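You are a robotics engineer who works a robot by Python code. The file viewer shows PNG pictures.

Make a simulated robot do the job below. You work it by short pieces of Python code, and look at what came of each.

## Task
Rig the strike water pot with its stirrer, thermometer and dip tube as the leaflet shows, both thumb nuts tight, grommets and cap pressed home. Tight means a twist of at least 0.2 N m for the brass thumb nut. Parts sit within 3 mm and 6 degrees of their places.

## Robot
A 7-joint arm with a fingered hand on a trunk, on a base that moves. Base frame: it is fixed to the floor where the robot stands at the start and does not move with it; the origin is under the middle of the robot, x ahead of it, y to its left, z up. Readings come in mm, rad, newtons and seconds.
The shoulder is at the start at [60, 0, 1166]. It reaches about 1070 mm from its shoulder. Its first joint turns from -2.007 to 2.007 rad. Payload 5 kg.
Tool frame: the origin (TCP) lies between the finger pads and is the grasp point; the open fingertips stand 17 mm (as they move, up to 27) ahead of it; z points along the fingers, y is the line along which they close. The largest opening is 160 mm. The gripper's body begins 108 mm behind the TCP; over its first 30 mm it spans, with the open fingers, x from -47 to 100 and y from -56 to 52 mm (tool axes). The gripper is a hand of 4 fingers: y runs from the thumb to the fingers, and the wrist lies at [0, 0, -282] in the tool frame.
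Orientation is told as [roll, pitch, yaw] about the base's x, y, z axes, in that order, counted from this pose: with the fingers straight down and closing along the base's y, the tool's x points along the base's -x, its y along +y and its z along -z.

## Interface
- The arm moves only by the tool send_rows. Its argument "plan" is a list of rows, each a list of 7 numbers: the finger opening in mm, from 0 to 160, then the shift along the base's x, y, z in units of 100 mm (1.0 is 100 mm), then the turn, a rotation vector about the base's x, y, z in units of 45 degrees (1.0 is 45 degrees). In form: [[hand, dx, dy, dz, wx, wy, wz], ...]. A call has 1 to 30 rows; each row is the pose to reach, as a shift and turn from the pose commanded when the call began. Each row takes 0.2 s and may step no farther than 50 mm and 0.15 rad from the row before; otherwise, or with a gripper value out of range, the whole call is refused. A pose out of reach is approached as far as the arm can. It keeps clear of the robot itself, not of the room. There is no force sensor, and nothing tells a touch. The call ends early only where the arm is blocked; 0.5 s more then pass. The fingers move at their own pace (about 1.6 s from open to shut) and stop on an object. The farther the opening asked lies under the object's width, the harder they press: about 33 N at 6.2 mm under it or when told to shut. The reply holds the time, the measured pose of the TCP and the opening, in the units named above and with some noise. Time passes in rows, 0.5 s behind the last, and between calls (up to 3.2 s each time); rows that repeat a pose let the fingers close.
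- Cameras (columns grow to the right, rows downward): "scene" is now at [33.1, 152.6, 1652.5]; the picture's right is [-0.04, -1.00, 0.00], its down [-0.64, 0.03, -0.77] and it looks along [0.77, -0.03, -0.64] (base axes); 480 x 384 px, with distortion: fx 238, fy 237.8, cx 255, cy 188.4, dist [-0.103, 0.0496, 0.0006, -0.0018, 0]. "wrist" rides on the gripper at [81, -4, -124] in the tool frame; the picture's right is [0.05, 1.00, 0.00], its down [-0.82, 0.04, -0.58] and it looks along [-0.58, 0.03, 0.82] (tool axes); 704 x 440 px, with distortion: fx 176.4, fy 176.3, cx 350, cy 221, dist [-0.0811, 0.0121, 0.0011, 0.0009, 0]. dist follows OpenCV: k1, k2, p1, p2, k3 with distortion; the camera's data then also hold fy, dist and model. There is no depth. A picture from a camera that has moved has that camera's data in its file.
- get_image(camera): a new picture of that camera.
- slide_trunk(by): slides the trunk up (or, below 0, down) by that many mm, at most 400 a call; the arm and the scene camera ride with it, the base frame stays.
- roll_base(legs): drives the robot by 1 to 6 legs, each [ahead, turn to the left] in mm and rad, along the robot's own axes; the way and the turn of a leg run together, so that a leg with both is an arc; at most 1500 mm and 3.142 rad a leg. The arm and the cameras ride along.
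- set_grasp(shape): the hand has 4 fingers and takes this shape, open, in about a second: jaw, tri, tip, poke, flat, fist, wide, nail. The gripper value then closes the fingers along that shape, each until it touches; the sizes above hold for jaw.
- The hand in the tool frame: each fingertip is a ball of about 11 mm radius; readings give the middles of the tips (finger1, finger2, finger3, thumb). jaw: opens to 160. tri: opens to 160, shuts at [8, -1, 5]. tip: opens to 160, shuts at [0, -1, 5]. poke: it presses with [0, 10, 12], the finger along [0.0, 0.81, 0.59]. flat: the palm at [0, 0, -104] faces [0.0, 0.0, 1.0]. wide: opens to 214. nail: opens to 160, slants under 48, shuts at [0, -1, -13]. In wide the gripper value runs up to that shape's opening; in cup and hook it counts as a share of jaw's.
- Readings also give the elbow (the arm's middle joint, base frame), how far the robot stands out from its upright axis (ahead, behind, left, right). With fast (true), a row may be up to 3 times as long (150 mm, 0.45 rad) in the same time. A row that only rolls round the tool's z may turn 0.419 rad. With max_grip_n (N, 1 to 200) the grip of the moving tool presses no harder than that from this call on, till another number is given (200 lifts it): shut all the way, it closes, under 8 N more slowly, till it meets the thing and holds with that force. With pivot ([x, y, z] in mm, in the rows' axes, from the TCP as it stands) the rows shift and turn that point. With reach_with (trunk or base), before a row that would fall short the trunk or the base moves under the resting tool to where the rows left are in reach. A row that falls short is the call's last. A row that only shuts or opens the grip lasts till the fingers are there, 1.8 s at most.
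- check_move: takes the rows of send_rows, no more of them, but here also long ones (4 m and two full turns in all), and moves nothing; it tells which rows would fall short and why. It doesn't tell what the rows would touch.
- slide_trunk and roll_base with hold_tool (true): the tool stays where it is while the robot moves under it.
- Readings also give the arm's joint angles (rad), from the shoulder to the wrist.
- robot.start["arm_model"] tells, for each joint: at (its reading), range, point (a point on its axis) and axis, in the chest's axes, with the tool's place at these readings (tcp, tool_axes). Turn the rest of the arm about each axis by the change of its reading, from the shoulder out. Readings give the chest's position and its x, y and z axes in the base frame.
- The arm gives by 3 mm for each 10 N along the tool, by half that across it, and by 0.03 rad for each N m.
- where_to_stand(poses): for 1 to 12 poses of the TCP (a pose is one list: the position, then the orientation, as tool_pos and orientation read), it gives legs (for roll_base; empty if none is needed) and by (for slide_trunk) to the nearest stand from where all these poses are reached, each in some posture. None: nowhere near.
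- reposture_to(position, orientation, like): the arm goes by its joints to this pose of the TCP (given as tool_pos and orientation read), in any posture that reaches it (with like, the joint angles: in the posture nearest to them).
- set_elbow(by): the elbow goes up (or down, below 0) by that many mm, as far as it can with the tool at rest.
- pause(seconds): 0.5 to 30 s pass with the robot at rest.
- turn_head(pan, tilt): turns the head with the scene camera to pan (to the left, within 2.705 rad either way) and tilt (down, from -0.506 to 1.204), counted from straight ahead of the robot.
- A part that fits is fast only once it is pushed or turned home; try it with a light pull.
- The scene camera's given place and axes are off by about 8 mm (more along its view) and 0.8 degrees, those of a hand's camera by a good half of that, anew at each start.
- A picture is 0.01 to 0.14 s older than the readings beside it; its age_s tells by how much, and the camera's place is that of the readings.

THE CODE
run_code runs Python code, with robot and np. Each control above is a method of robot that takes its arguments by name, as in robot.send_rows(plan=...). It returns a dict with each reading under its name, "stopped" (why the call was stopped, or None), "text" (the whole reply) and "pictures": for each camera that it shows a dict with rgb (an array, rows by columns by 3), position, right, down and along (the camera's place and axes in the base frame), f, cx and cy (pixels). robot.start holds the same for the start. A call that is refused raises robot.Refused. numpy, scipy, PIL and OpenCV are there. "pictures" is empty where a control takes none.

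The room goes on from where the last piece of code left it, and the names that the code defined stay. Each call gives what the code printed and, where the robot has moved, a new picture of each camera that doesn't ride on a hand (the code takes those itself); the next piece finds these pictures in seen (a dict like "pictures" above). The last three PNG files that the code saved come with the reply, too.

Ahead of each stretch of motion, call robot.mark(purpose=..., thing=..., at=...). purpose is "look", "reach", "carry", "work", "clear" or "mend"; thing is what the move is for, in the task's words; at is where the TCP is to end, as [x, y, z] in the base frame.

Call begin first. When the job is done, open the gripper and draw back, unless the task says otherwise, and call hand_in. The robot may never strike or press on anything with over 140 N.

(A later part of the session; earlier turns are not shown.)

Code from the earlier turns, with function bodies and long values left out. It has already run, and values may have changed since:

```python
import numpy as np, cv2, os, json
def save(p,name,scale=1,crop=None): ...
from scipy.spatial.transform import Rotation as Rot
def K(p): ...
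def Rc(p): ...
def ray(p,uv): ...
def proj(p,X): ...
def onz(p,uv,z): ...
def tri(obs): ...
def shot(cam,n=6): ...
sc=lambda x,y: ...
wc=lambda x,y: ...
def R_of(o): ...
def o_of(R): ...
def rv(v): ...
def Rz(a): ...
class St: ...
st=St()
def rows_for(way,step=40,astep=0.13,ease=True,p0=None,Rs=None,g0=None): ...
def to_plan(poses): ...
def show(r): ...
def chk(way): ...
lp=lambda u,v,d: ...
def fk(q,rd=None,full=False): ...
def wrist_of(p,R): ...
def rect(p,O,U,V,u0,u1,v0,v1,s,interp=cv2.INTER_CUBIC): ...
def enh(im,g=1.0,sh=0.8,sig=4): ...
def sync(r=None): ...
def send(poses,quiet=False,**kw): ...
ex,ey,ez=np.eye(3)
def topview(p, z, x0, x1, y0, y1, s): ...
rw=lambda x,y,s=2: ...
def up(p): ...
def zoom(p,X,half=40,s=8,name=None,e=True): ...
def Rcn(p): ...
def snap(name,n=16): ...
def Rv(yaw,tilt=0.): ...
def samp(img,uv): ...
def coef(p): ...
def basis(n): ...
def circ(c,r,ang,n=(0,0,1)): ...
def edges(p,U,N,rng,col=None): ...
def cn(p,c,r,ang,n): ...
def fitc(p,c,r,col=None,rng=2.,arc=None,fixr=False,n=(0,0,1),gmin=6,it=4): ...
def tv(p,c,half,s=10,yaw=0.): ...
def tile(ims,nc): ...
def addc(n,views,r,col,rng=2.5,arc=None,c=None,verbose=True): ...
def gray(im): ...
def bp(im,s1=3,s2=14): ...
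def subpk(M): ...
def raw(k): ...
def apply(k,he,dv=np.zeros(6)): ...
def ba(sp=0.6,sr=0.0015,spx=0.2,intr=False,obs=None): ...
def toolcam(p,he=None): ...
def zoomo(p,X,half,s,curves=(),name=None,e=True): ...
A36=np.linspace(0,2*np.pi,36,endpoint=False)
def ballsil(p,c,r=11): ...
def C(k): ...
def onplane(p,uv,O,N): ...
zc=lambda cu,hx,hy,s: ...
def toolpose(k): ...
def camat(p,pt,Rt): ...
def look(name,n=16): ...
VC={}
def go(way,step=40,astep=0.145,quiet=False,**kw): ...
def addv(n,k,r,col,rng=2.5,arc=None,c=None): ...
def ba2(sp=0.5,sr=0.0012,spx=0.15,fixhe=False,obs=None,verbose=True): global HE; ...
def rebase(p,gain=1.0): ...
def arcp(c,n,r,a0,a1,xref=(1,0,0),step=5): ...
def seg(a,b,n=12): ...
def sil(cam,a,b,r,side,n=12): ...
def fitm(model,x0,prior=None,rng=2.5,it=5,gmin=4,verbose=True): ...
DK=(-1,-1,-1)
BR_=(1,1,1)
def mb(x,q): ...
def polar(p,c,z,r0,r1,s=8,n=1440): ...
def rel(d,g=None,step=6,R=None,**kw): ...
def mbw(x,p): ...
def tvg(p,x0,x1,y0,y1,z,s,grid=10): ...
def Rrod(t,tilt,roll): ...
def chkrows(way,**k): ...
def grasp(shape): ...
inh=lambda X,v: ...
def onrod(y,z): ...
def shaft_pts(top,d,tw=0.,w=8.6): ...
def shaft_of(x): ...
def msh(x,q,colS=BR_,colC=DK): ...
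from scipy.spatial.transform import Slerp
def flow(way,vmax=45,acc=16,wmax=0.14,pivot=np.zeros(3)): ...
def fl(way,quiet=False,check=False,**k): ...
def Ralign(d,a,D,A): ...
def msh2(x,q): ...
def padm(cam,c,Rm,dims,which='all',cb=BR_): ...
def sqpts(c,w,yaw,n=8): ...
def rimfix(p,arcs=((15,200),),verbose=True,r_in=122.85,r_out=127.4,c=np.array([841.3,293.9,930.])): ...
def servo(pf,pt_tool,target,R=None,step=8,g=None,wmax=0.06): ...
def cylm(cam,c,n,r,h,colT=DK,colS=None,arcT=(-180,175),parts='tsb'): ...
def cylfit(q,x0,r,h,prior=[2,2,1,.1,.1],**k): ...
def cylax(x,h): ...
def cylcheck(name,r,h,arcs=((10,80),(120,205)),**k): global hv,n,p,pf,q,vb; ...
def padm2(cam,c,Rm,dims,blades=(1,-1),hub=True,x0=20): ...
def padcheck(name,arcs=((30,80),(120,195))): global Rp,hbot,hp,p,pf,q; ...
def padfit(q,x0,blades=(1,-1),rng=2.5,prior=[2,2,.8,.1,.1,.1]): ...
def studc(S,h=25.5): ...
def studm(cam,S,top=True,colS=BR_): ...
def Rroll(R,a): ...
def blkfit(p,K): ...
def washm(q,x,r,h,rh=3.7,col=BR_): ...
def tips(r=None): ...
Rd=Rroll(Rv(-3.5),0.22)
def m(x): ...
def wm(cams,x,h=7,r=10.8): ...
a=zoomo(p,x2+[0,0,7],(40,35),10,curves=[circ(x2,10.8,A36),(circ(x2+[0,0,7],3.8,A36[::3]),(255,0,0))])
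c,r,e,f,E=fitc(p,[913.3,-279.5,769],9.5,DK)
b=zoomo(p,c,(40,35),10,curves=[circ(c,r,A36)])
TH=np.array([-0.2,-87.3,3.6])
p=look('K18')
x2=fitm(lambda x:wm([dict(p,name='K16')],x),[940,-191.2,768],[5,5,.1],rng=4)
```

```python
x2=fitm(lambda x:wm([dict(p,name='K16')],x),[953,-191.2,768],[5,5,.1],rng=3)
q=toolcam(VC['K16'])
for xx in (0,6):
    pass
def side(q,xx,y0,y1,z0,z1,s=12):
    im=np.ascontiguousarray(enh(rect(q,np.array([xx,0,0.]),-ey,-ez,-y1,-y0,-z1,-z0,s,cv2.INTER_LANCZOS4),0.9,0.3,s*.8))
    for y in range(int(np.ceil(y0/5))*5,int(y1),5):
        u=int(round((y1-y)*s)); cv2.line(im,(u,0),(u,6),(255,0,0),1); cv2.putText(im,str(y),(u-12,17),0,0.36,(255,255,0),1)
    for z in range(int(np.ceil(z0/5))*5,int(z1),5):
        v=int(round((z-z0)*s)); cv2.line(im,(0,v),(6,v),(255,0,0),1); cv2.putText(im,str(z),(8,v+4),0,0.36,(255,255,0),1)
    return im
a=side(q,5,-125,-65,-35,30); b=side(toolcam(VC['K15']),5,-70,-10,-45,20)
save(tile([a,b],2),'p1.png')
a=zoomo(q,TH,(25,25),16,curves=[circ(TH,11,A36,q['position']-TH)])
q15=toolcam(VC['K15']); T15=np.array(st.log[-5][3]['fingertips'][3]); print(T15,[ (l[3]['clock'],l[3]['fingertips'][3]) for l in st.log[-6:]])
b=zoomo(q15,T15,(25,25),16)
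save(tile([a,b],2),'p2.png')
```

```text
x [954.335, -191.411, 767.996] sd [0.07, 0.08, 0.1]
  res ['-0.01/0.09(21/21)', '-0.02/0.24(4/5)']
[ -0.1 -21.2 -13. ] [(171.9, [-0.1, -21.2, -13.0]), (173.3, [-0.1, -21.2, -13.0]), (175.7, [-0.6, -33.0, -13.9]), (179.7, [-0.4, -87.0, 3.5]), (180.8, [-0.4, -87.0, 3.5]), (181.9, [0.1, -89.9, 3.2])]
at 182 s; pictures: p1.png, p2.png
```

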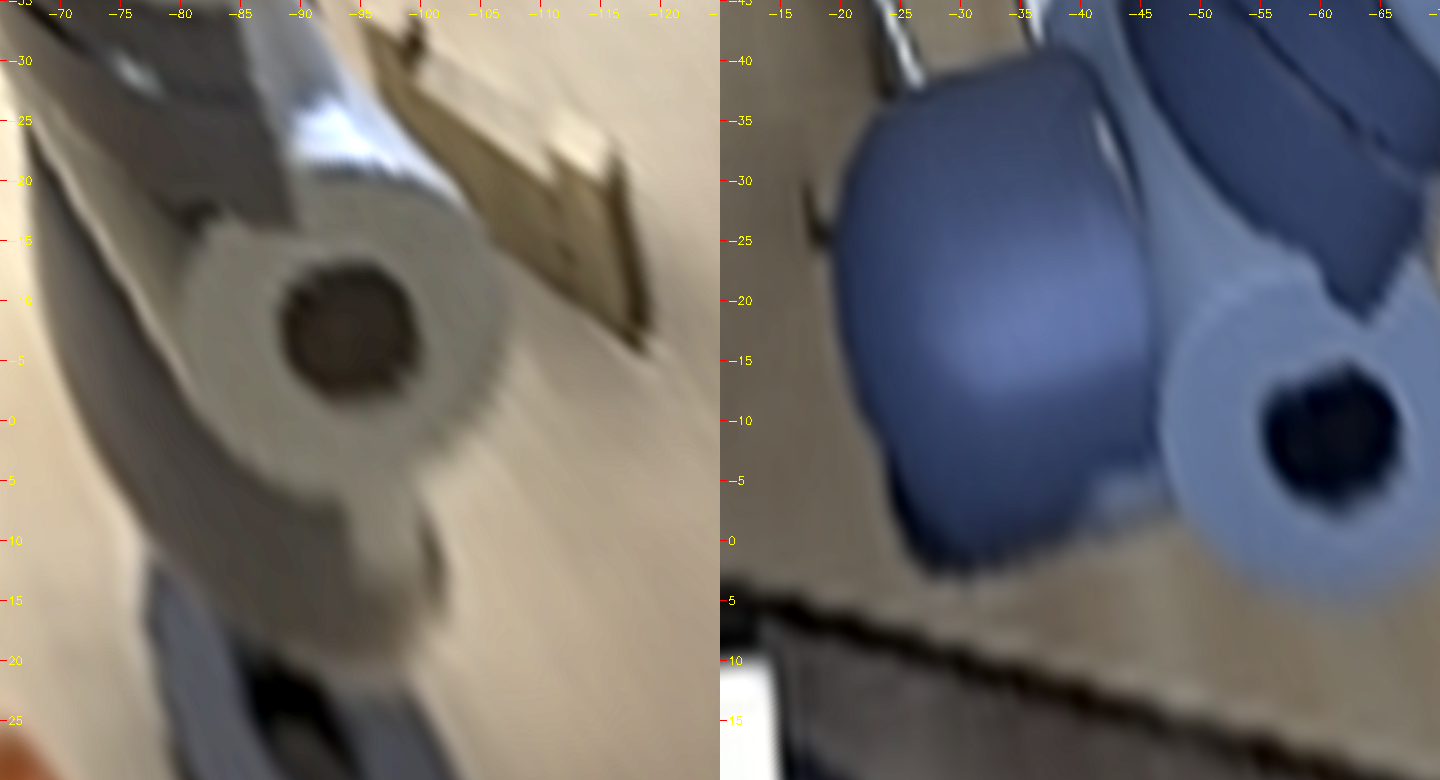

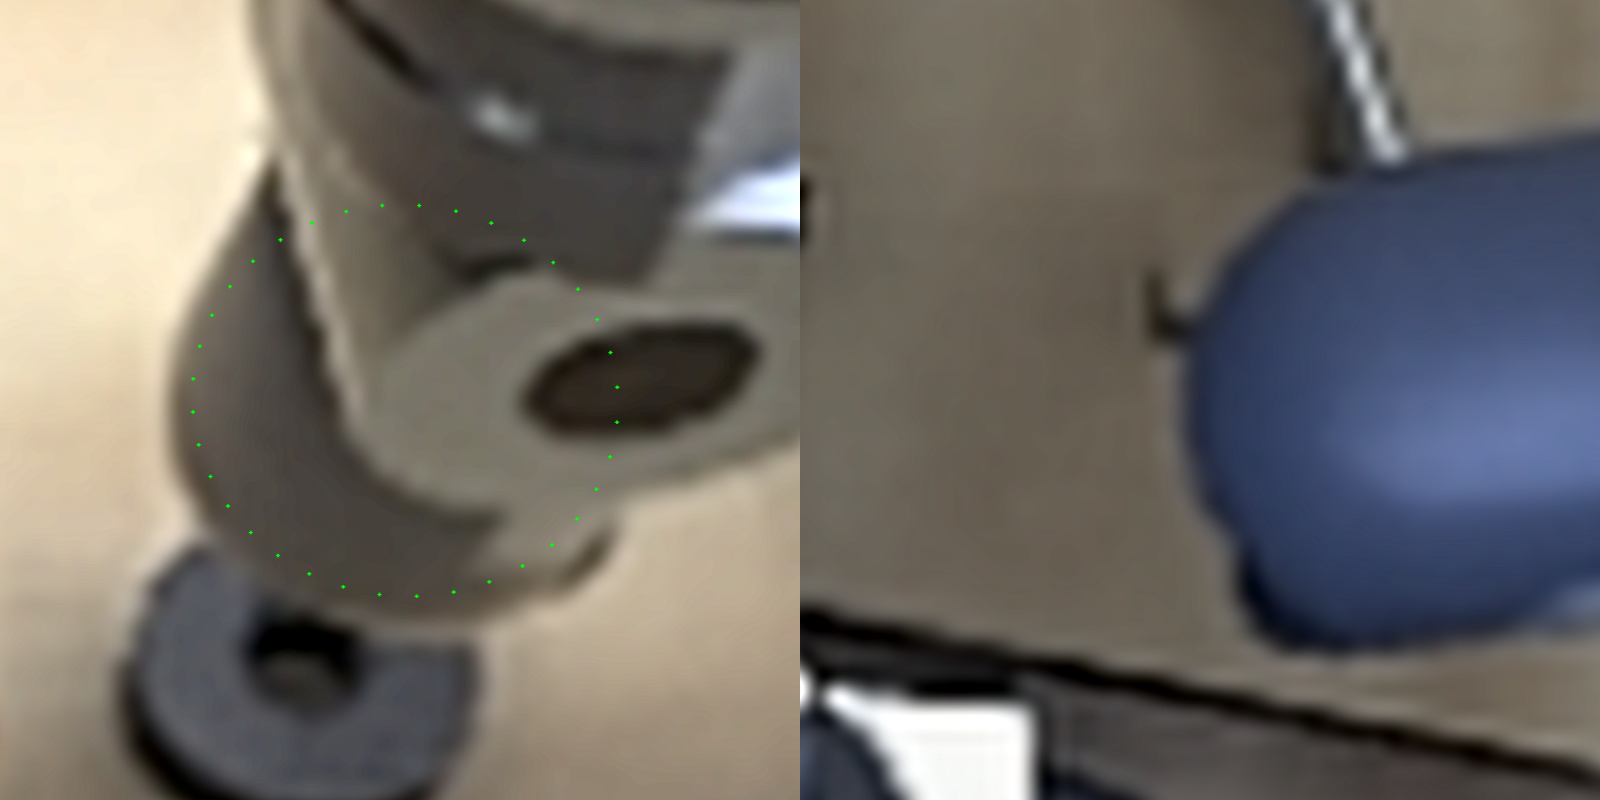

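```python
def simp(path,w,k,D=21.6):
    w=np.array(w,float); out=[]
    for a,b in zip(path[:-1],path[1:]):
        a=np.array(a,float);b=np.array(b,float);N=int(np.linalg.norm(b-a)/0.1)+1
        for t in range(N):
            v=(b-a)/N; c=a+v*(t+1); d=w-c; L=np.linalg.norm(d)
            if L<D:
                u=d/L; w=c+u*D+k*(v-u*(v@u))
        out.append(np.round(w,1).tolist())
    return out
for k in (0,0.35): print(simp([(966.5,-171),(967,-192),(962,-197)],(954.3,-191.4),k))
robot.mark(purpose='mend',thing='second rubber washer, push it clear of the lip',at=[937,-251,806])
B=st.p+st.R@TH; print(B)
fl([(B+[1,3,11],Rd,None),([965.5,-171,793.5],Rd,None)],pivot=TH,vmax=20,acc=10)
p=look('K19'); TH=np.array(st.last['fingertips'][3]); print(p['tp']+p['tR']@TH, st.last['fingertips'])
x2=fitm(lambda x:wm([dict(p,name='K16')],x),[954.3,-191.4,768],[5,5,.1],rng=3)
zoomo(p,x2+[0,8,12],(45,40),10,curves=[circ(x2,10.8,A36)],name='p1.png');
```

```text
[[946.3, -198.3], [940.5, -199.5]]
[[948.8, -203.6], [943.2, -207.6]]
[ 937.17 -191.29  783.5 ]
t 183.0 pos [935.8, -249.3, 819.0] ori [0.219, -0.001, 2.782] w 152.0 err [-0.28  0.82  2.94] stopped None q [-0.086, 1.232, -0.51, 0.981, -0.028, 1.213, 1.225]
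K19 tool [ 935.88 -249.38  818.73] -cmd [-0.19  0.74  2.67] rot err [ 0.  0. -0.] w 152.0
[ 966.39 -169.65  795.83] [[30.2, 125.1, -14.9], [0.1, 85.3, 7.1], [-29.8, 125.2, -15.1], [0.6, -88.3, 3.8]]
x [953.477, -191.103, 768.011] sd [0.09, 0.09, 0.1]
  res ['-0.02/0.11(21/21)', '-0.19/0.07(5/5)']
at 183 s; pictures: scene, p1.png
```

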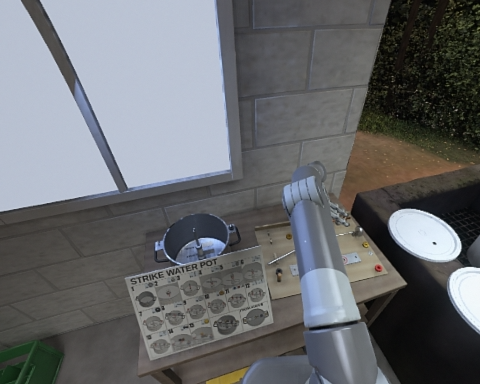

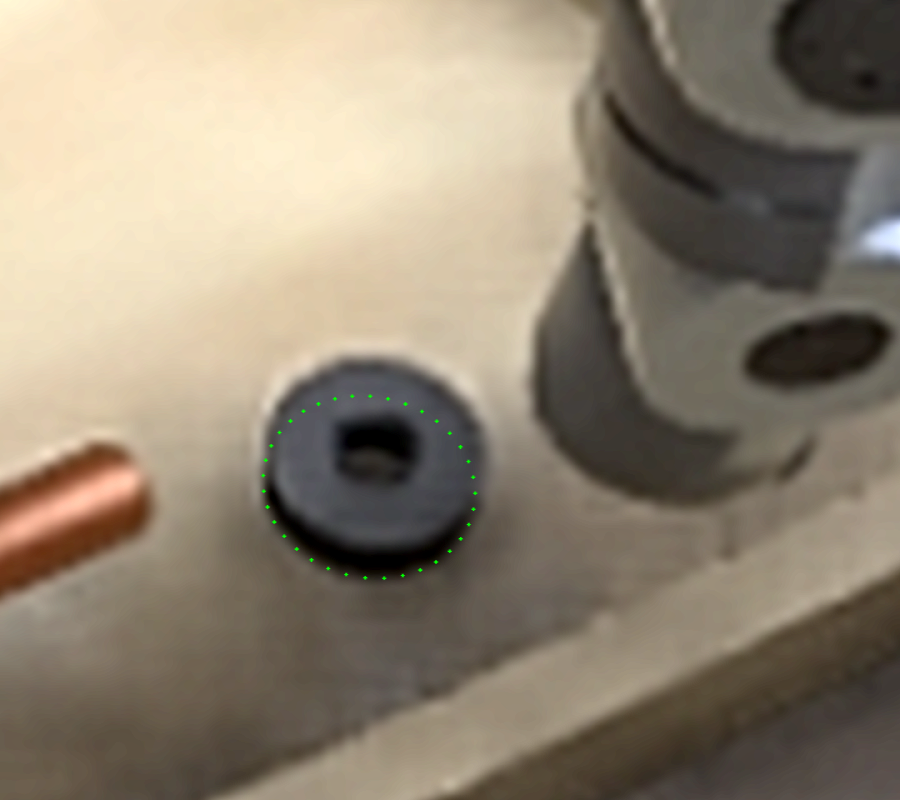

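```python
TH=np.array([0,-88.6,3.7]); off=(st.p+st.R@TH)-(p['tp']+p['tR']@TH); print(off)
f=lambda *a:np.array(a,float)+off-Rd@TH
go([(f(966.3,-171,783.8),Rd,None,6),(f(966.5,-191,783.8),Rd,None,7)])
p=look('K20'); print(p['tp']+p['tR']@TH, st.last['fingertips'])
zoomo(p,[950,-195,780],(45,40),10,curves=[circ([947,-201,769],10.8,A36)],name='p1.png');
```

```text
[ 0.18 -0.75 -2.74]
t 184.6 pos [935.9, -272.3, 806.5] ori [0.218, -0.001, 2.782] w 152.0 err [-0.74 -0.33  2.5 ] stopped None q [-0.042, 1.271, -0.504, 0.929, -0.026, 1.218, 1.203]
K20 tool [ 936.61 -272.29  806.09] -cmd [-0.03 -0.32  2.09] rot err [ 0.  0. -0.] w 152.0
[ 966.65 -192.02  783.34] [[30.2, 125.1, -14.9], [0.1, 85.3, 7.1], [-29.8, 125.2, -15.1], [0.6, -88.3, 3.8]]
at 185 s; pictures: scene, p1.png
```

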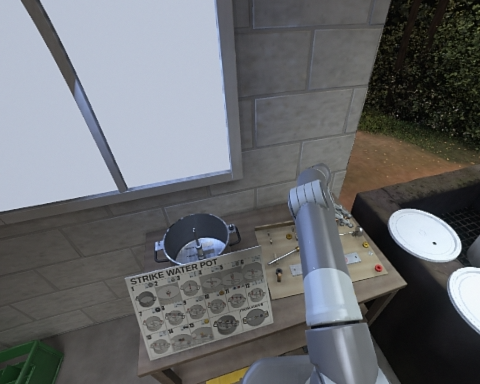

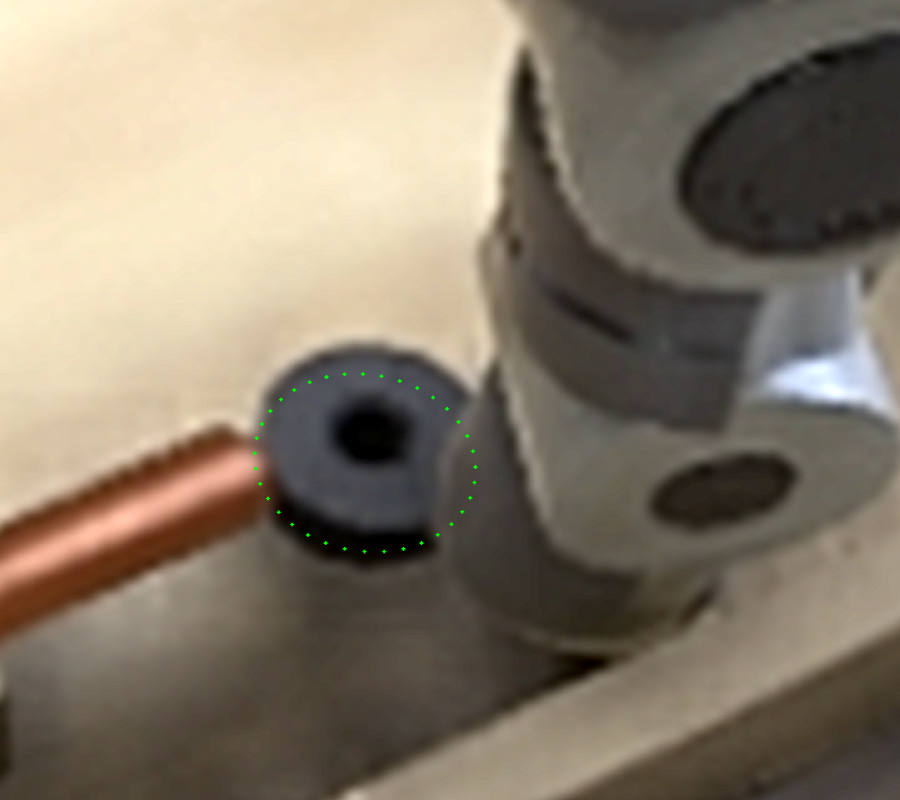

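```python
def wm2(cam,x,h=7,r=10.8,arcs=((100,260),),arcb=((-60,30),)):
    b=np.array(x[:3]); c=b+[0,0,h]; xr=cam['position']-c
    return [(cam,arcp(b,ez,r,*a,xr,8),BR_,c) for a in arcb]+[(cam,arcp(c,ez,r,*a,xr,8),BR_,c) for a in arcs]
x2=fitm(lambda x:wm2(p,x,arcs=((130,255),),arcb=((-50,20),)),[948.5,-201.3,769],[3,3,.1])
a=zoomo(p,[950,-200,780],(30,30),12,curves=fitm.X+[np.array([[955,-214.5,790.]])])
ims=[a]+[zoomo(VC[k],[955,-214.5,790.],(20,20),9,curves=[np.array([[955,-214.5,790.]])]) for k in('K16','K19','K6','K12')]
save(tile([a,tile(ims[1:],2)],2),'p1.png')
```

```text
x [948.14, -201.738, 769.028] sd [0.11, 0.11, 0.1]
  res ['-0.21/0.28(9/9)', '-0.09/0.11(16/16)']
at 185 s; pictures: p1.png
```

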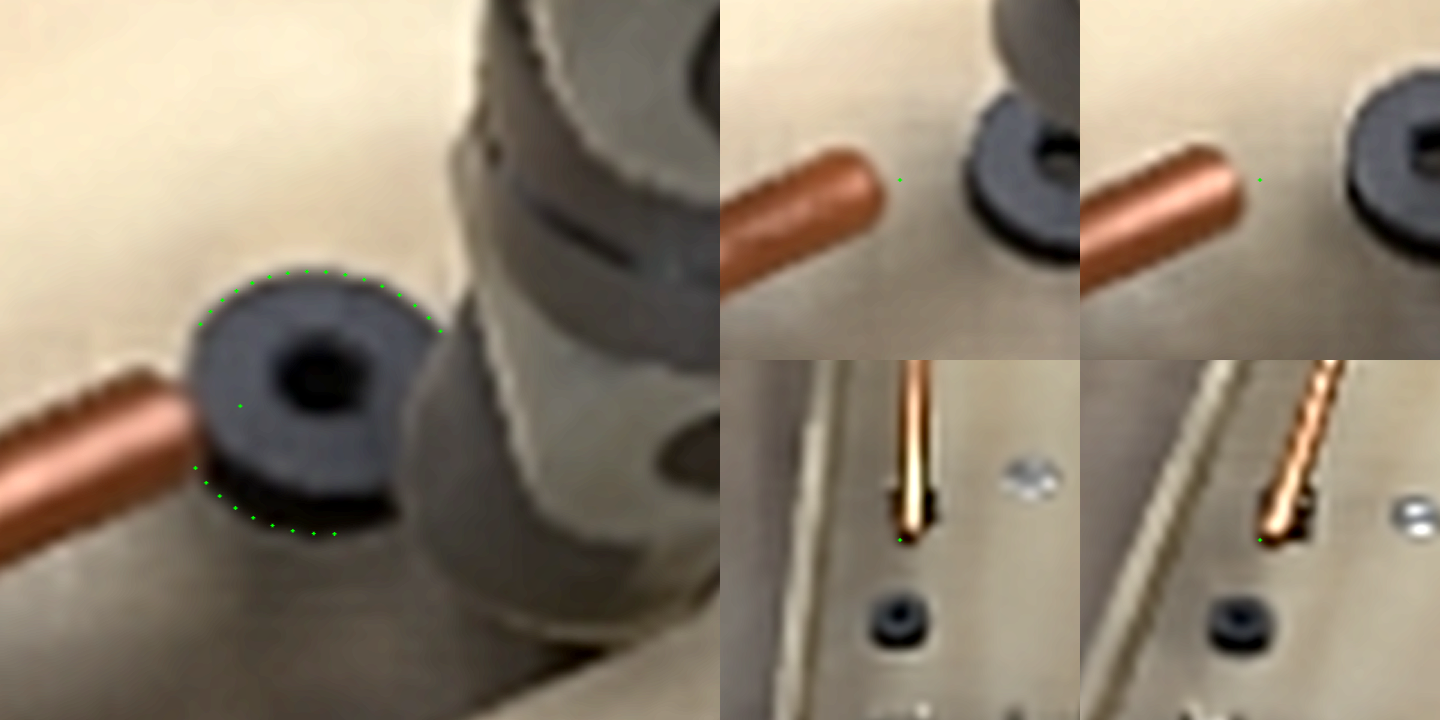

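```python
def zp(p,X,half,s,xy):
    u=proj(p,X); hx,hy=(half,half) if np.isscalar(half) else half
    return u-(np.array(xy)-[hx*s-.5,hy*s-.5])/s
X0=[955,-214.5,790.]
print(tri([(VC['K16'],zp(VC['K16'],X0,20,9,(875-720,180))),(VC['K19'],zp(VC['K19'],X0,20,9,(1232-1080,180))),(VC['K6'],zp(VC['K6'],X0,20,9,(908-720,536-360))),(VC['K12'],zp(VC['K12'],X0,20,9,(1271-1080,538-360)))]))
for path in ([(966.6,-192),(963,-198),(946,-199.5),(940,-201.5)],[(966.6,-192),(964,-199),(946,-199.5),(936,-203),(926,-206)]):
  for k in (0.1,0.22,0.35): print(k,simp(path,(948.1,-201.7),k,20.9))
```

```text
(array([ 952.79, -217.05,  789.22]), [array([0.8, 0.6]), array([0.4, 0.6]), array([ 0.2, -0.1]), array([ 0.4, -0.1])])
0.1 [[943.1, -204.3], [928.0, -210.1], [922.8, -213.3]]
0.22 [[943.2, -204.8], [928.1, -210.3], [922.8, -213.3]]
0.35 [[943.4, -205.3], [928.1, -210.3], [922.6, -213.1]]
0.1 [[943.7, -204.0], [927.5, -209.3], [918.4, -214.3], [910.4, -219.9]]
0.22 [[943.9, -204.7], [927.8, -209.7], [918.7, -214.7], [910.5, -220.0]]
0.35 [[944.1, -205.5], [927.9, -209.9], [918.7, -214.7], [910.1, -219.6]]
at 185 s; pictures: none, as the robot has not moved
```

```python
path=[(966.6,-192),(964,-199.7),(946,-200.5),(935,-203)]
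for k in (0.1,0.35): print(k,simp(path,(948.1,-201.7),k,20.9))
off=(st.p+st.R@TH)-(p['tp']+p['tR']@TH); print(off)
go([(f(x-(1.2 if i else 0),y,783.6),Rd,None,9) for i,(x,y) in enumerate(path[1:])])
p=look('K21'); print(p['tp']+p['tR']@TH, st.last['fingertips'])
x2=fitm(lambda x:wm2(p,x,arcs=((130,255),),arcb=((-50,0),)),[916,-211,769],[3,3,.1],rng=3.5)
zoomo(p,[925,-205,780],(55,45),8,curves=fitm.X,name='p1.png');
```

```text
0.1 [[943.6, -204.1], [926.8, -208.7], [916.8, -213.3]]
0.35 [[944.0, -205.7], [927.4, -210.0], [917.5, -214.4]]
[ 0.03  0.26 -2.28]
t 186.3 pos [905.7, -282.5, 804.0] ori [0.218, 0.0, 2.782] w 152.0 err [ 1.91  0.45 -0.26] stopped None q [-0.051, 1.194, -0.497, 1.107, 0.009, 1.096, 1.194]
K21 tool [ 905.37 -282.85  804.5 ] -cmd [1.58 0.1  0.24] rot err [ 0. -0. -0.] w 152.0
[ 935.43 -202.57  781.78] [[30.2, 125.1, -14.9], [0.1, 85.3, 7.1], [-29.8, 125.2, -15.1], [0.6, -88.3, 3.8]]
x [918.469, -215.841, 769.016] sd [0.11, 0.1, 0.1]
  res ['-0.11/0.08(7/7)', '-0.05/0.14(16/16)']
at 186 s; pictures: scene, p1.png
```

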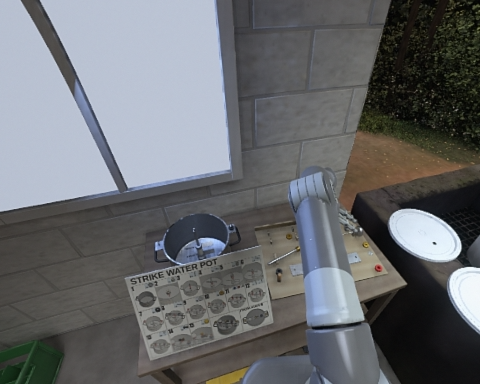

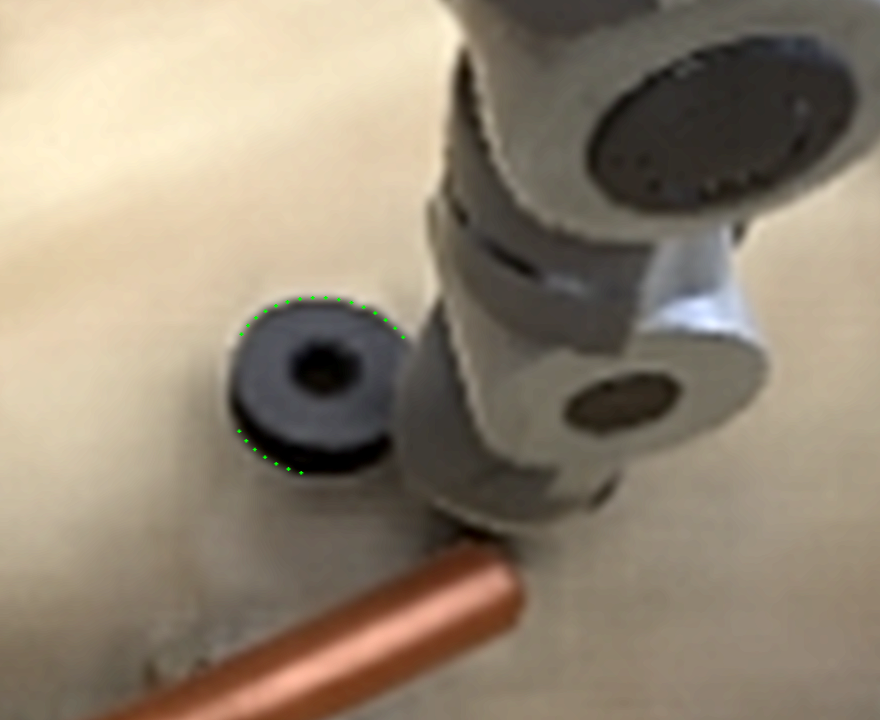

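```python
save(up(p),'p1.png',2)
cams=[VC[k] for k in('K16','K21','K6','K12','T2','S3')]
a0=np.array([864,-282,792.]); a1=np.array([873,-425,792.])
ims=[zoomo(c,(a0+a1)/2,(70,60),4,curves=[seg(a0,a1,8)]) for c in cams]
save(tile(ims,3),'p2.png')
```

```text
at 186 s; pictures: p1.png, p2.png
```

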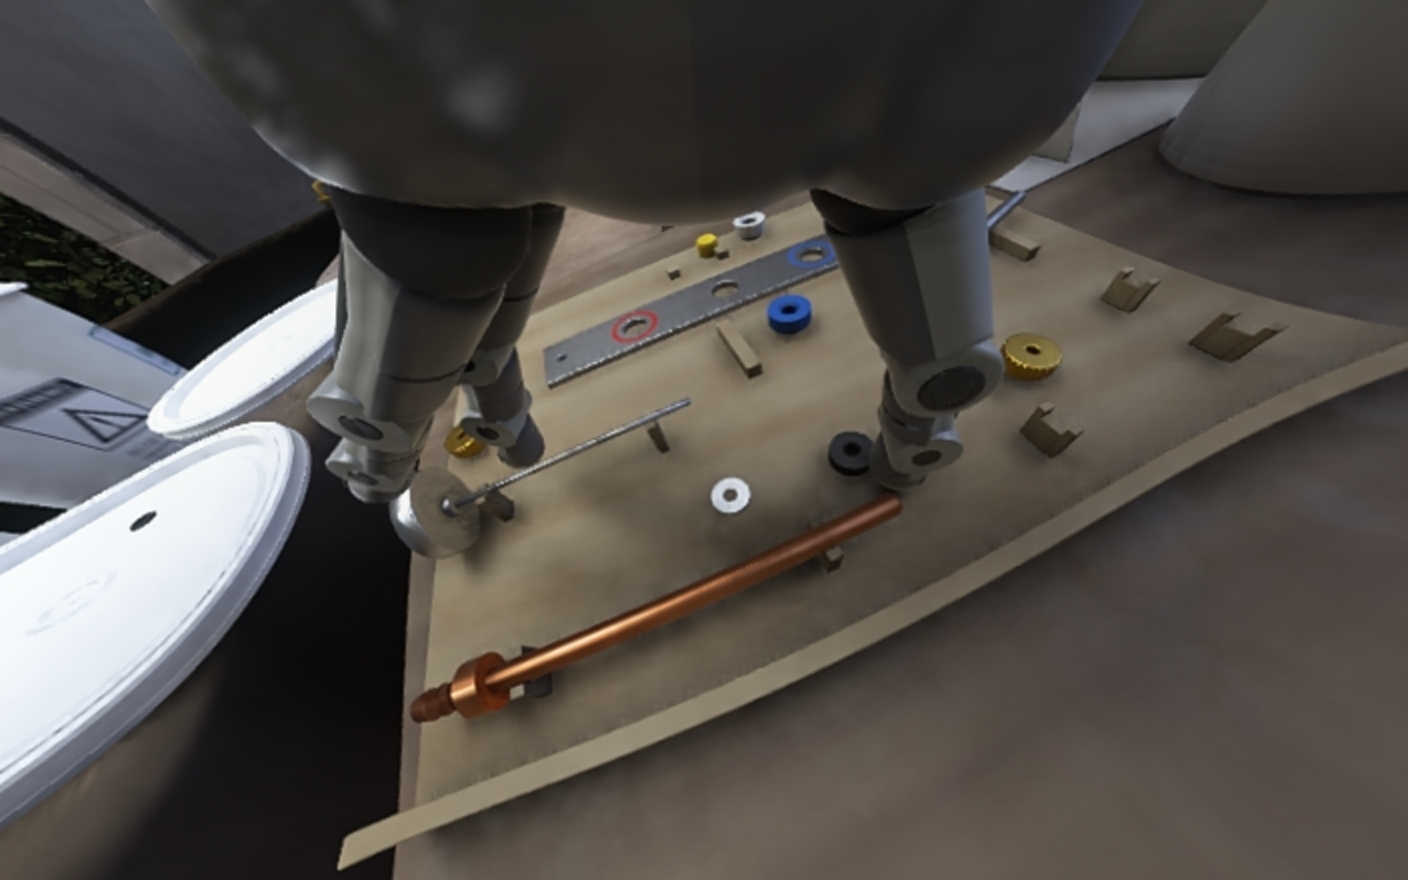

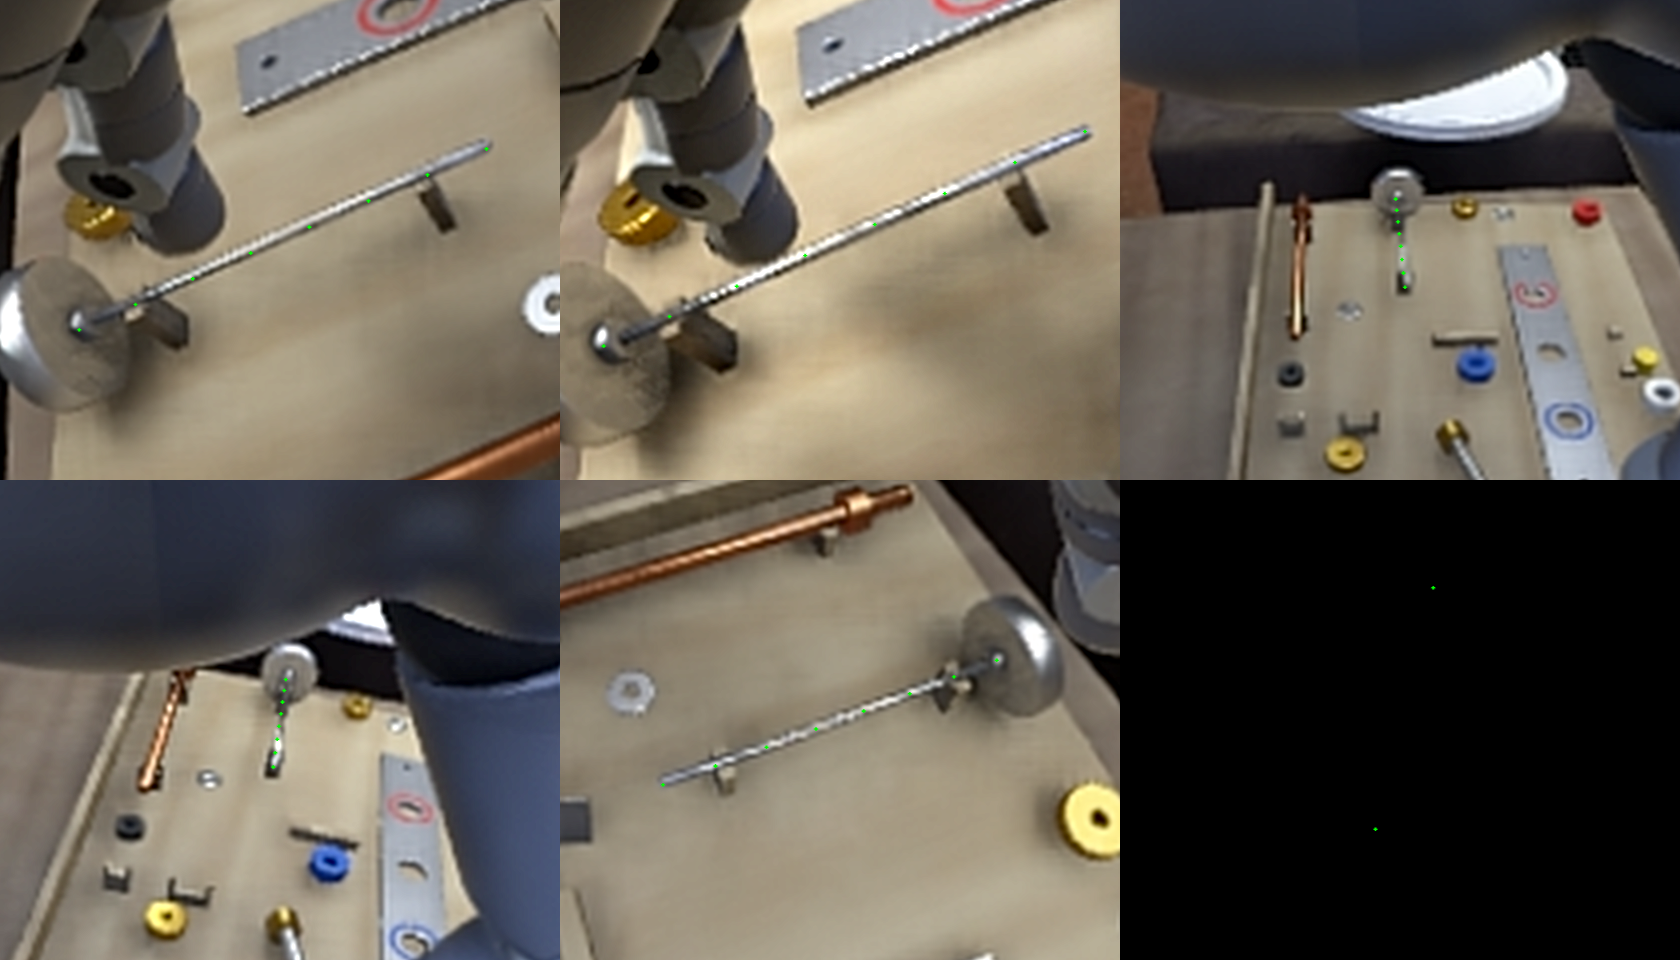

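```python
def sd(P1,a,b):
    a=np.array(a,float);b=np.array(b,float);t=np.clip(((P1-a)@(b-a))/max((b-a)@(b-a),1e-9),0,1); return np.linalg.norm(P1-(a+t[:,None]*(b-a)),axis=1)
OB={'tube':((953,-217),(968,-433),5),'trest':((946,-251),(963,-251),4),'stem':((864.5,-281),(873,-425),2.2),'srest':((861,-304),(869,-304),3.5),'srest2':((866,-405),(877,-405),4),'dial':((850,-433),(897,-430),8),
 'bar':((790,-238),(837,-236),6),'gblue':((807,-197),(807,-197),15),'head':((828,-125),(828,-125),13),'well':((828,-125),(775,17),4),'cradle':((888,-134),(912,-133),4),'nut1':((907,-102),(907,-102),15),'rest':((943,-132),(957,-132),4),'w1':((912.5,-279),(912.5,-279),9.7),'lip':((978,0),(998,-450),4)}
def clr(c,yaw,op=31,skip=(),ob=None):
    R=Rv(yaw); X=R[:2,0]; Y=R[:2,1]; c=np.array(c,float)-Y*(-1.7); out={}
    parts={'f2':(seg(c+Y*(op/2+10),c+Y*(op/2+10+27)),12),'th':(seg(c-Y*(op/2+13),c-Y*(op/2+13+25)),14),'i1':(seg(c+X*30+Y*100,c+X*30+Y*126),11.5),'i3':(seg(c-X*30+Y*100,c-X*30+Y*126),11.5)}
    for k,(Pp,r) in parts.items():
        for o,(a,b,ro) in (OB if ob is None else ob).items():
            if o not in skip: out[k+'-'+o]=sd(Pp,a,b).min()-r-ro
    return sorted([(round(v,1),k) for k,v in out.items()])[:3]
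for c in [(918.5,-215.8),(912,-219),(908,-220),(905,-222),(900,-222),(895,-225)]:
    ys=np.arange(-4.6,1,0.02); v=[clr(c,y)[0][0] for y in ys]; i=np.argsort(v)[::-1]
    j=[a for a in i if abs(ys[a]-ys[i[0]])>0.25][0]
    print(c,round(ys[i[0]],2),clr(c,ys[i[0]]),'| alt',round(ys[j],2),clr(c,ys[j]))
```

```text
(918.5, -215.8) -3.62 [(np.float64(2.5), 'f2-w1'), (np.float64(4.5), 'i1-stem'), (np.float64(4.6), 'i3-srest')] | alt -0.6 [(np.float64(0.6), 'i3-lip'), (np.float64(0.8), 'i1-lip'), (np.float64(1.6), 'i1-rest')]
(912, -219) -3.56 [(np.float64(3.1), 'f2-w1'), (np.float64(3.2), 'i3-srest'), (np.float64(5.3), 'i1-stem')] | alt -4.08 [(np.float64(-1.7), 'i1-srest'), (np.float64(0.3), 'i3-bar'), (np.float64(3.6), 'th-tube')]
(908, -220) -3.54 [(np.float64(3.8), 'i1-stem'), (np.float64(5.2), 'i3-srest'), (np.float64(5.4), 'f2-w1')] | alt -4.08 [(np.float64(1.2), 'i3-bar'), (np.float64(2.3), 'i1-srest'), (np.float64(5.2), 'th-tube')]
(905, -222) -3.5 [(np.float64(5.0), 'i3-srest'), (np.float64(5.3), 'f2-w1'), (np.float64(5.9), 'i1-stem')] | alt -4.06 [(np.float64(3.9), 'i1-srest'), (np.float64(5.1), 'i3-bar'), (np.float64(6.2), 'th-tube')]
(900, -222) -4.04 [(np.float64(6.9), 'i3-bar'), (np.float64(7.4), 'i1-srest'), (np.float64(10.1), 'th-tube')] | alt -3.46 [(np.float64(5.8), 'f2-stem'), (np.float64(6.0), 'i1-stem'), (np.float64(7.0), 'i3-srest')]
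(895, -225) -4.02 [(np.float64(10.0), 'f2-stem'), (np.float64(10.6), 'f2-bar'), (np.float64(11.6), 'i3-bar')] | alt -3.34 [(np.float64(5.8), 'f2-stem'), (np.float64(6.1), 'f2-w1'), (np.float64(6.4), 'i3-srest')]
at 186 s; pictures: none, as the robot has not moved
```

```python
path=[(935.4,-202.6),(930.5,-212.5),(914,-218)]
for k in (0.1,0.22,0.35): print(k,simp(path,(918.5,-215.8),k,21.2))
off=(st.p+st.R@TH)-(p['tp']+p['tR']@TH); print(off)
rows=rows_for([(f(x,y,783),Rd,None,9) for i,(x,y) in enumerate(path[1:])])
Rg=Rv(-4.02); PN=np.array([0,-1.7,-13.])
send(rows,quiet=True)
Bt=st.p+st.R@TH
robot.mark(purpose='reach',thing='second rubber washer',at=[895,-225,800])
fl([(st.p+[3,2,14],Rd,150),(np.array([899,-245,840.]),Slerp([0,1],Rot.from_matrix([Rd,Rg]))(0.6).as_matrix(),32),([896,-226,815],Rg,32)],vmax=22,acc=10)
p=look('K22'); save(up(p),'p1.png',2); print(st.last['fingertips'])
```

```text
0.1 [[911.1, -221.0], [895.5, -228.3]]
0.22 [[911.4, -221.7], [896.1, -229.3]]
0.35 [[911.8, -222.5], [896.6, -230.1]]
[-1.59 -0.16 -0.47]
t 189.3 pos [897.7, -225.2, 816.5] ori [0.003, 0.001, 2.258] w 75.8 err [1.7 0.8 1.5] stopped None q [-0.066, 1.094, -0.492, 1.265, 0.267, 1.073, 1.531]
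K22 tool [ 897.12 -225.44  816.36] -cmd [1.12 0.56 1.36] rot err [-0.  0. -0.] w 75.8
[[30.2, 125.1, -14.9], [-0.3, 36.6, -4.5], [-29.8, 125.2, -15.1], [0.3, -57.9, 3.9]]
at 190 s; pictures: scene, p1.png
```

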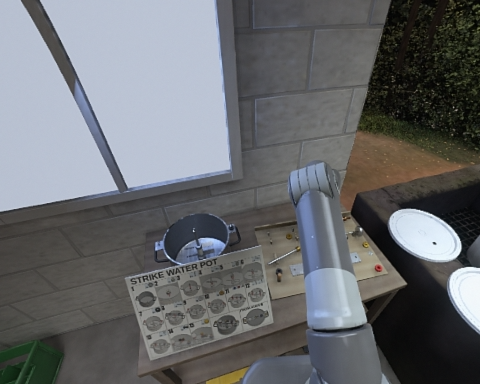

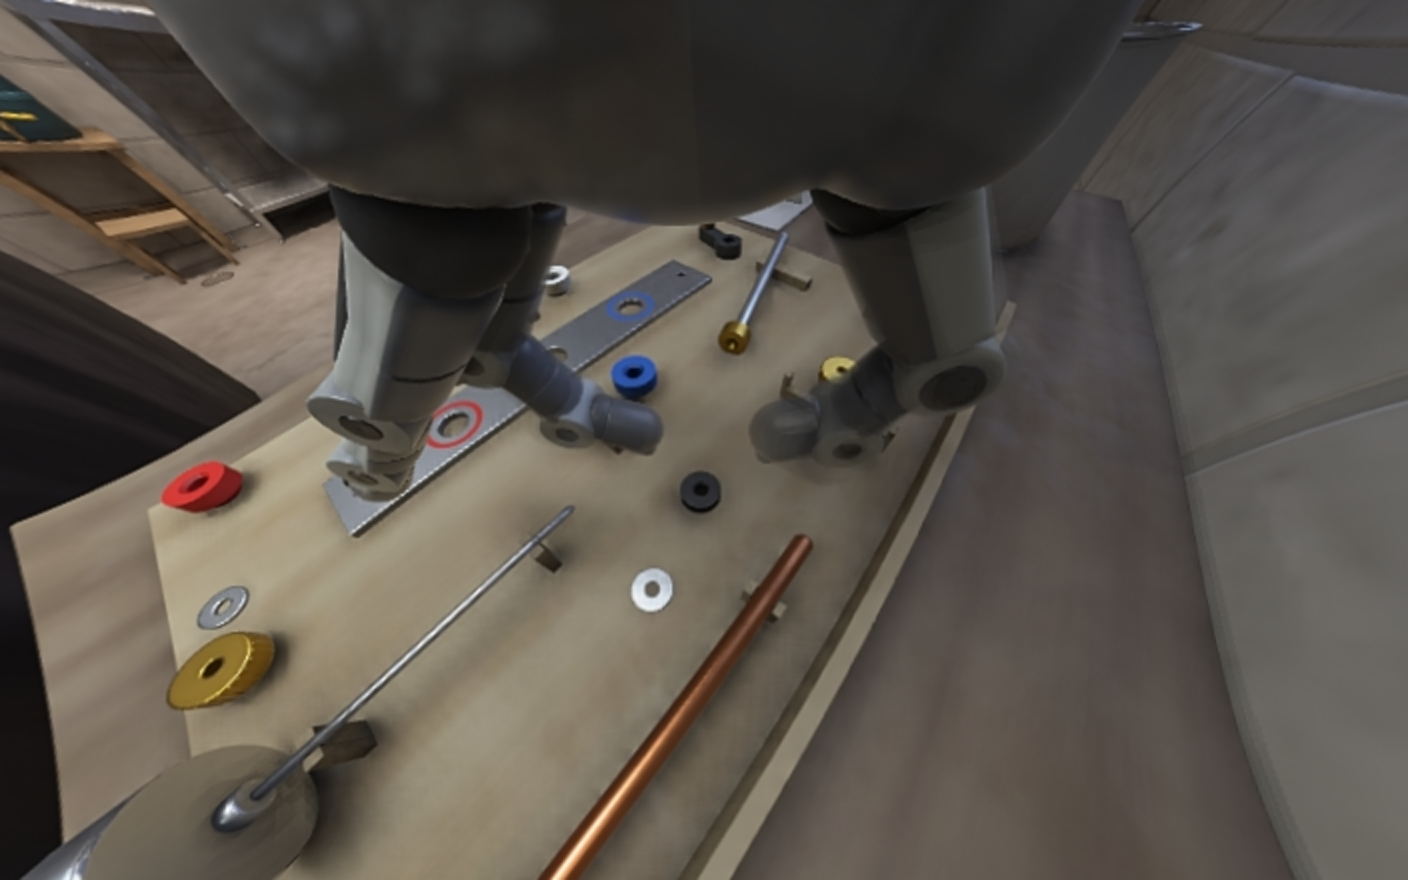

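```python
x2=fitm(lambda x:wm2(p,x,arcs=((95,265),),arcb=((-80,80),)),list(onz(p,rw(700,491),773))[:2]+[768.5],[3,3,.1],rng=3)
zoomo(p,x2,(25,25),12,curves=fitm.X,name='p1.png');
for y in np.arange(-4.15,-3.9,0.04): print(round(y,2),clr(x2[:2],y))
for pp,R,g,r in st.log:
    if 160<r['clock']<167: print(r['clock'],pp,r['tool_pos'],r['orientation'],g)
```

```text
x [895.767, -226.613, 768.522] sd [0.07, 0.07, 0.1]
  res ['-0.08/0.15(21/21)', '-0.04/0.07(22/22)']
-4.15 [(np.float64(0.1), 'i3-bar'), (np.float64(3.5), 'th-tube'), (np.float64(5.4), 'f2-bar')]
-4.11 [(np.float64(4.2), 'i3-bar'), (np.float64(5.5), 'th-tube'), (np.float64(7.6), 'f2-bar')]
-4.07 [(np.float64(7.6), 'th-tube'), (np.float64(8.3), 'i3-bar'), (np.float64(9.7), 'f2-bar')]
-4.03 [(np.float64(8.7), 'f2-stem'), (np.float64(9.6), 'th-tube'), (np.float64(11.8), 'f2-bar')]
-3.99 [(np.float64(6.6), 'f2-stem'), (np.float64(10.0), 'i1-srest'), (np.float64(11.6), 'th-tube')]
-3.95 [(np.float64(4.5), 'f2-stem'), (np.float64(8.2), 'i1-srest'), (np.float64(10.0), 'i1-stem')]
-3.91 [(np.float64(2.5), 'f2-stem'), (np.float64(6.4), 'i1-stem'), (np.float64(6.9), 'i1-srest')]
160.4 [ 880.  150. 1030.] [880.1, 149.7, 1031.8] [-0.001, -0.002, -1.598] 100
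162.6 [826.28  20.41 795.  ] [825.9, 20.3, 794.9] [-0.003, -0.001, -1.887] 32
164.3 [826.2   18.79 763.5 ] [826.6, 17.6, 767.4] [-0.002, -0.002, -1.919] 29
166.0 [825.08  19.2  780.5 ] [825.3, 21.6, 781.4] [-0.002, -0.002, -1.919] 0
at 190 s; pictures: p1.png
```

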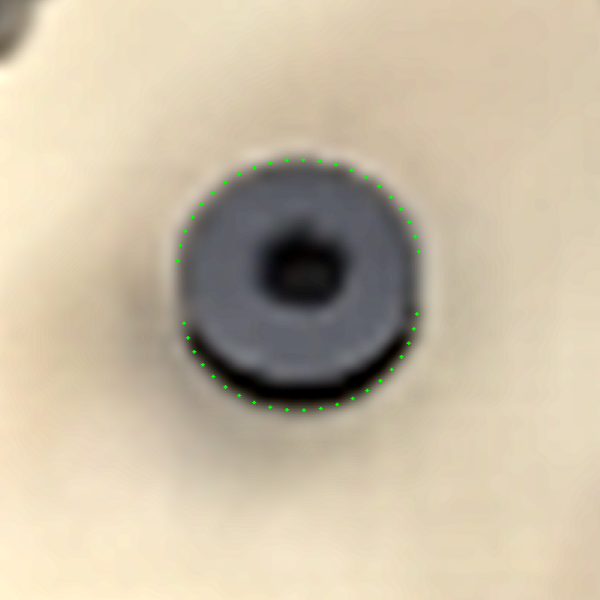

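```python
robot.mark(purpose='reach',thing='second rubber washer',at=[896,-227,767])
c=np.array([895.8,-226.6,0]); d=c-(p['tp']+p['tR']@np.array([0,-1.7,-3.])); d[2]=0
T=st.p+d; T[2]=763.8
go([(T+[0,0,10],Rg,29,14),(T,Rg,29,5)])
p=look('K23'); q=toolcam(p); print(st.last['fingertips'])
x2=fitm(lambda x:wm2(p,x,arcs=((140,220),),arcb=((-45,45),)),[895.8,-226.6,768.5],[3,3,.1],rng=3); print(inh(x2,p))
zoomo(p,x2,(70,40),8,curves=fitm.X,name='p1.png');
```

```text
t 191.6 pos [894.8, -228.3, 767.7] ori [0.002, 0.001, 2.262] w 28.9 err [ 1.43 -0.06  3.9 ] stopped None q [-0.045, 1.176, -0.466, 1.241, 0.312, 1.0, 1.534]
K23 tool [ 894.42 -228.75  766.8 ] -cmd [ 1.06 -0.51  3.  ] rot err [-0.  0. -0.] w 28.9
[[30.2, 125.1, -14.9], [0.0, 25.1, -12.0], [-30.3, 124.1, -15.7], [0.1, -26.6, -13.6]]
x [895.879, -226.943, 768.572] sd [0.14, 0.14, 0.1]
  res ['-0.28/0.10(12/12)', '-0.36/0.10(11/11)']
[-0.46 -2.27 -1.77]
at 192 s; pictures: scene, p1.png
```

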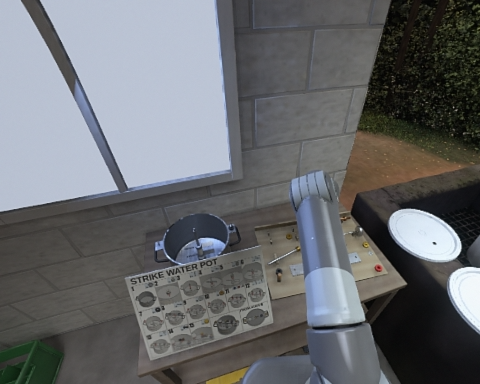

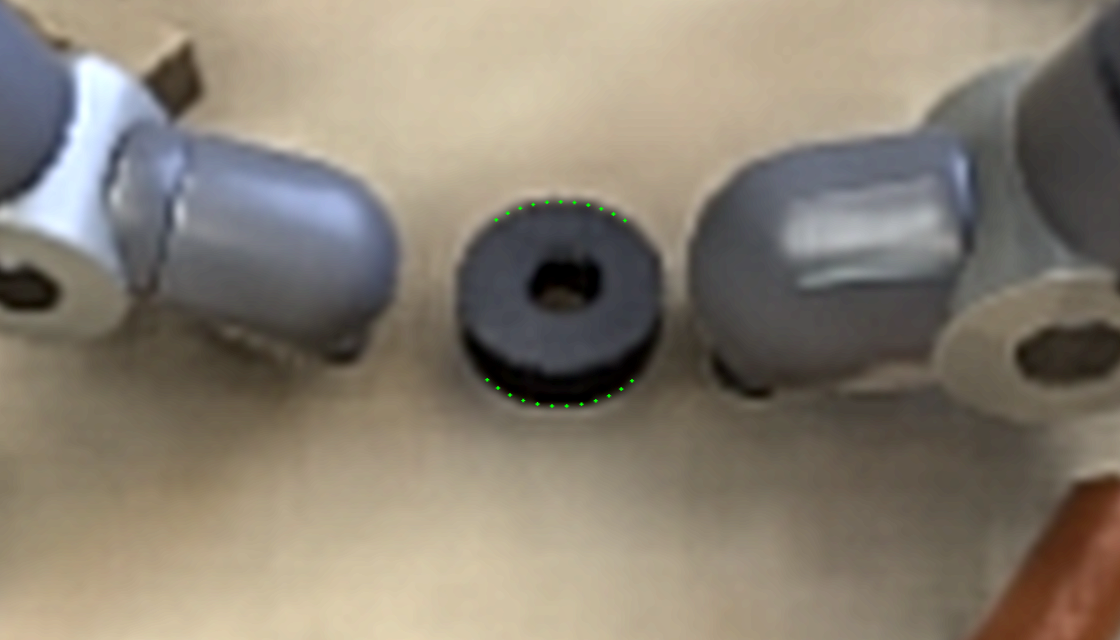

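```python
robot.mark(purpose='carry',thing='second rubber washer',at=[895,-229,784])
p0=st.p.copy()
send([(p0,Rg,29),(p0,Rg,0),(p0,Rg,0),(p0+[0,0,5],Rg,0),(p0+[0,0,11],Rg,0),(p0+[0,0,18],Rg,0)],max_grip_n=11)
p=look('K24'); q=toolcam(p); print(st.last['fingertips'])
hk=fitm(lambda x:washm(q,x,10.8,7),[0,-2,-7.5,0,0],[1.5,1.5,1,.1,.1],rng=2.5); n,kb=cylax(hk,7); print(n,kb)
zoomo(q,hk[:3],(45,30),12,curves=fitm.X,name='p1.png');
```

```text
t 193.2 pos [894.3, -227.6, 783.4] ori [0.002, 0.001, 2.262] w 4.7 err [0.93 0.64 1.6 ] stopped None q [-0.052, 1.145, -0.475, 1.257, 0.3, 1.021, 1.531]
K24 tool [ 893.51 -227.97  783.83] -cmd [0.15 0.27 2.03] rot err [-0.  0. -0.] w 4.7
[[30.1, 114.6, -6.5], [0.1, 9.0, -14.0], [-29.3, 118.2, -9.4], [-0.1, -15.8, -15.1]]
x [0.794, -3.072, -9.257, -0.109, -0.034] sd [0.52, 0.2, 0.71, 0.03, 0.04]
  res ['-0.10/0.68(10/13)', '-0.47/0.20(3/20)', '-1.04/0.00(1/17)', '-0.25/0.35(5/10)', '-0.04/0.33(5/6)']
[-0.11 -0.03  0.99] [ 0.03 -3.31 -2.3 ]
at 193 s; pictures: scene, p1.png
```

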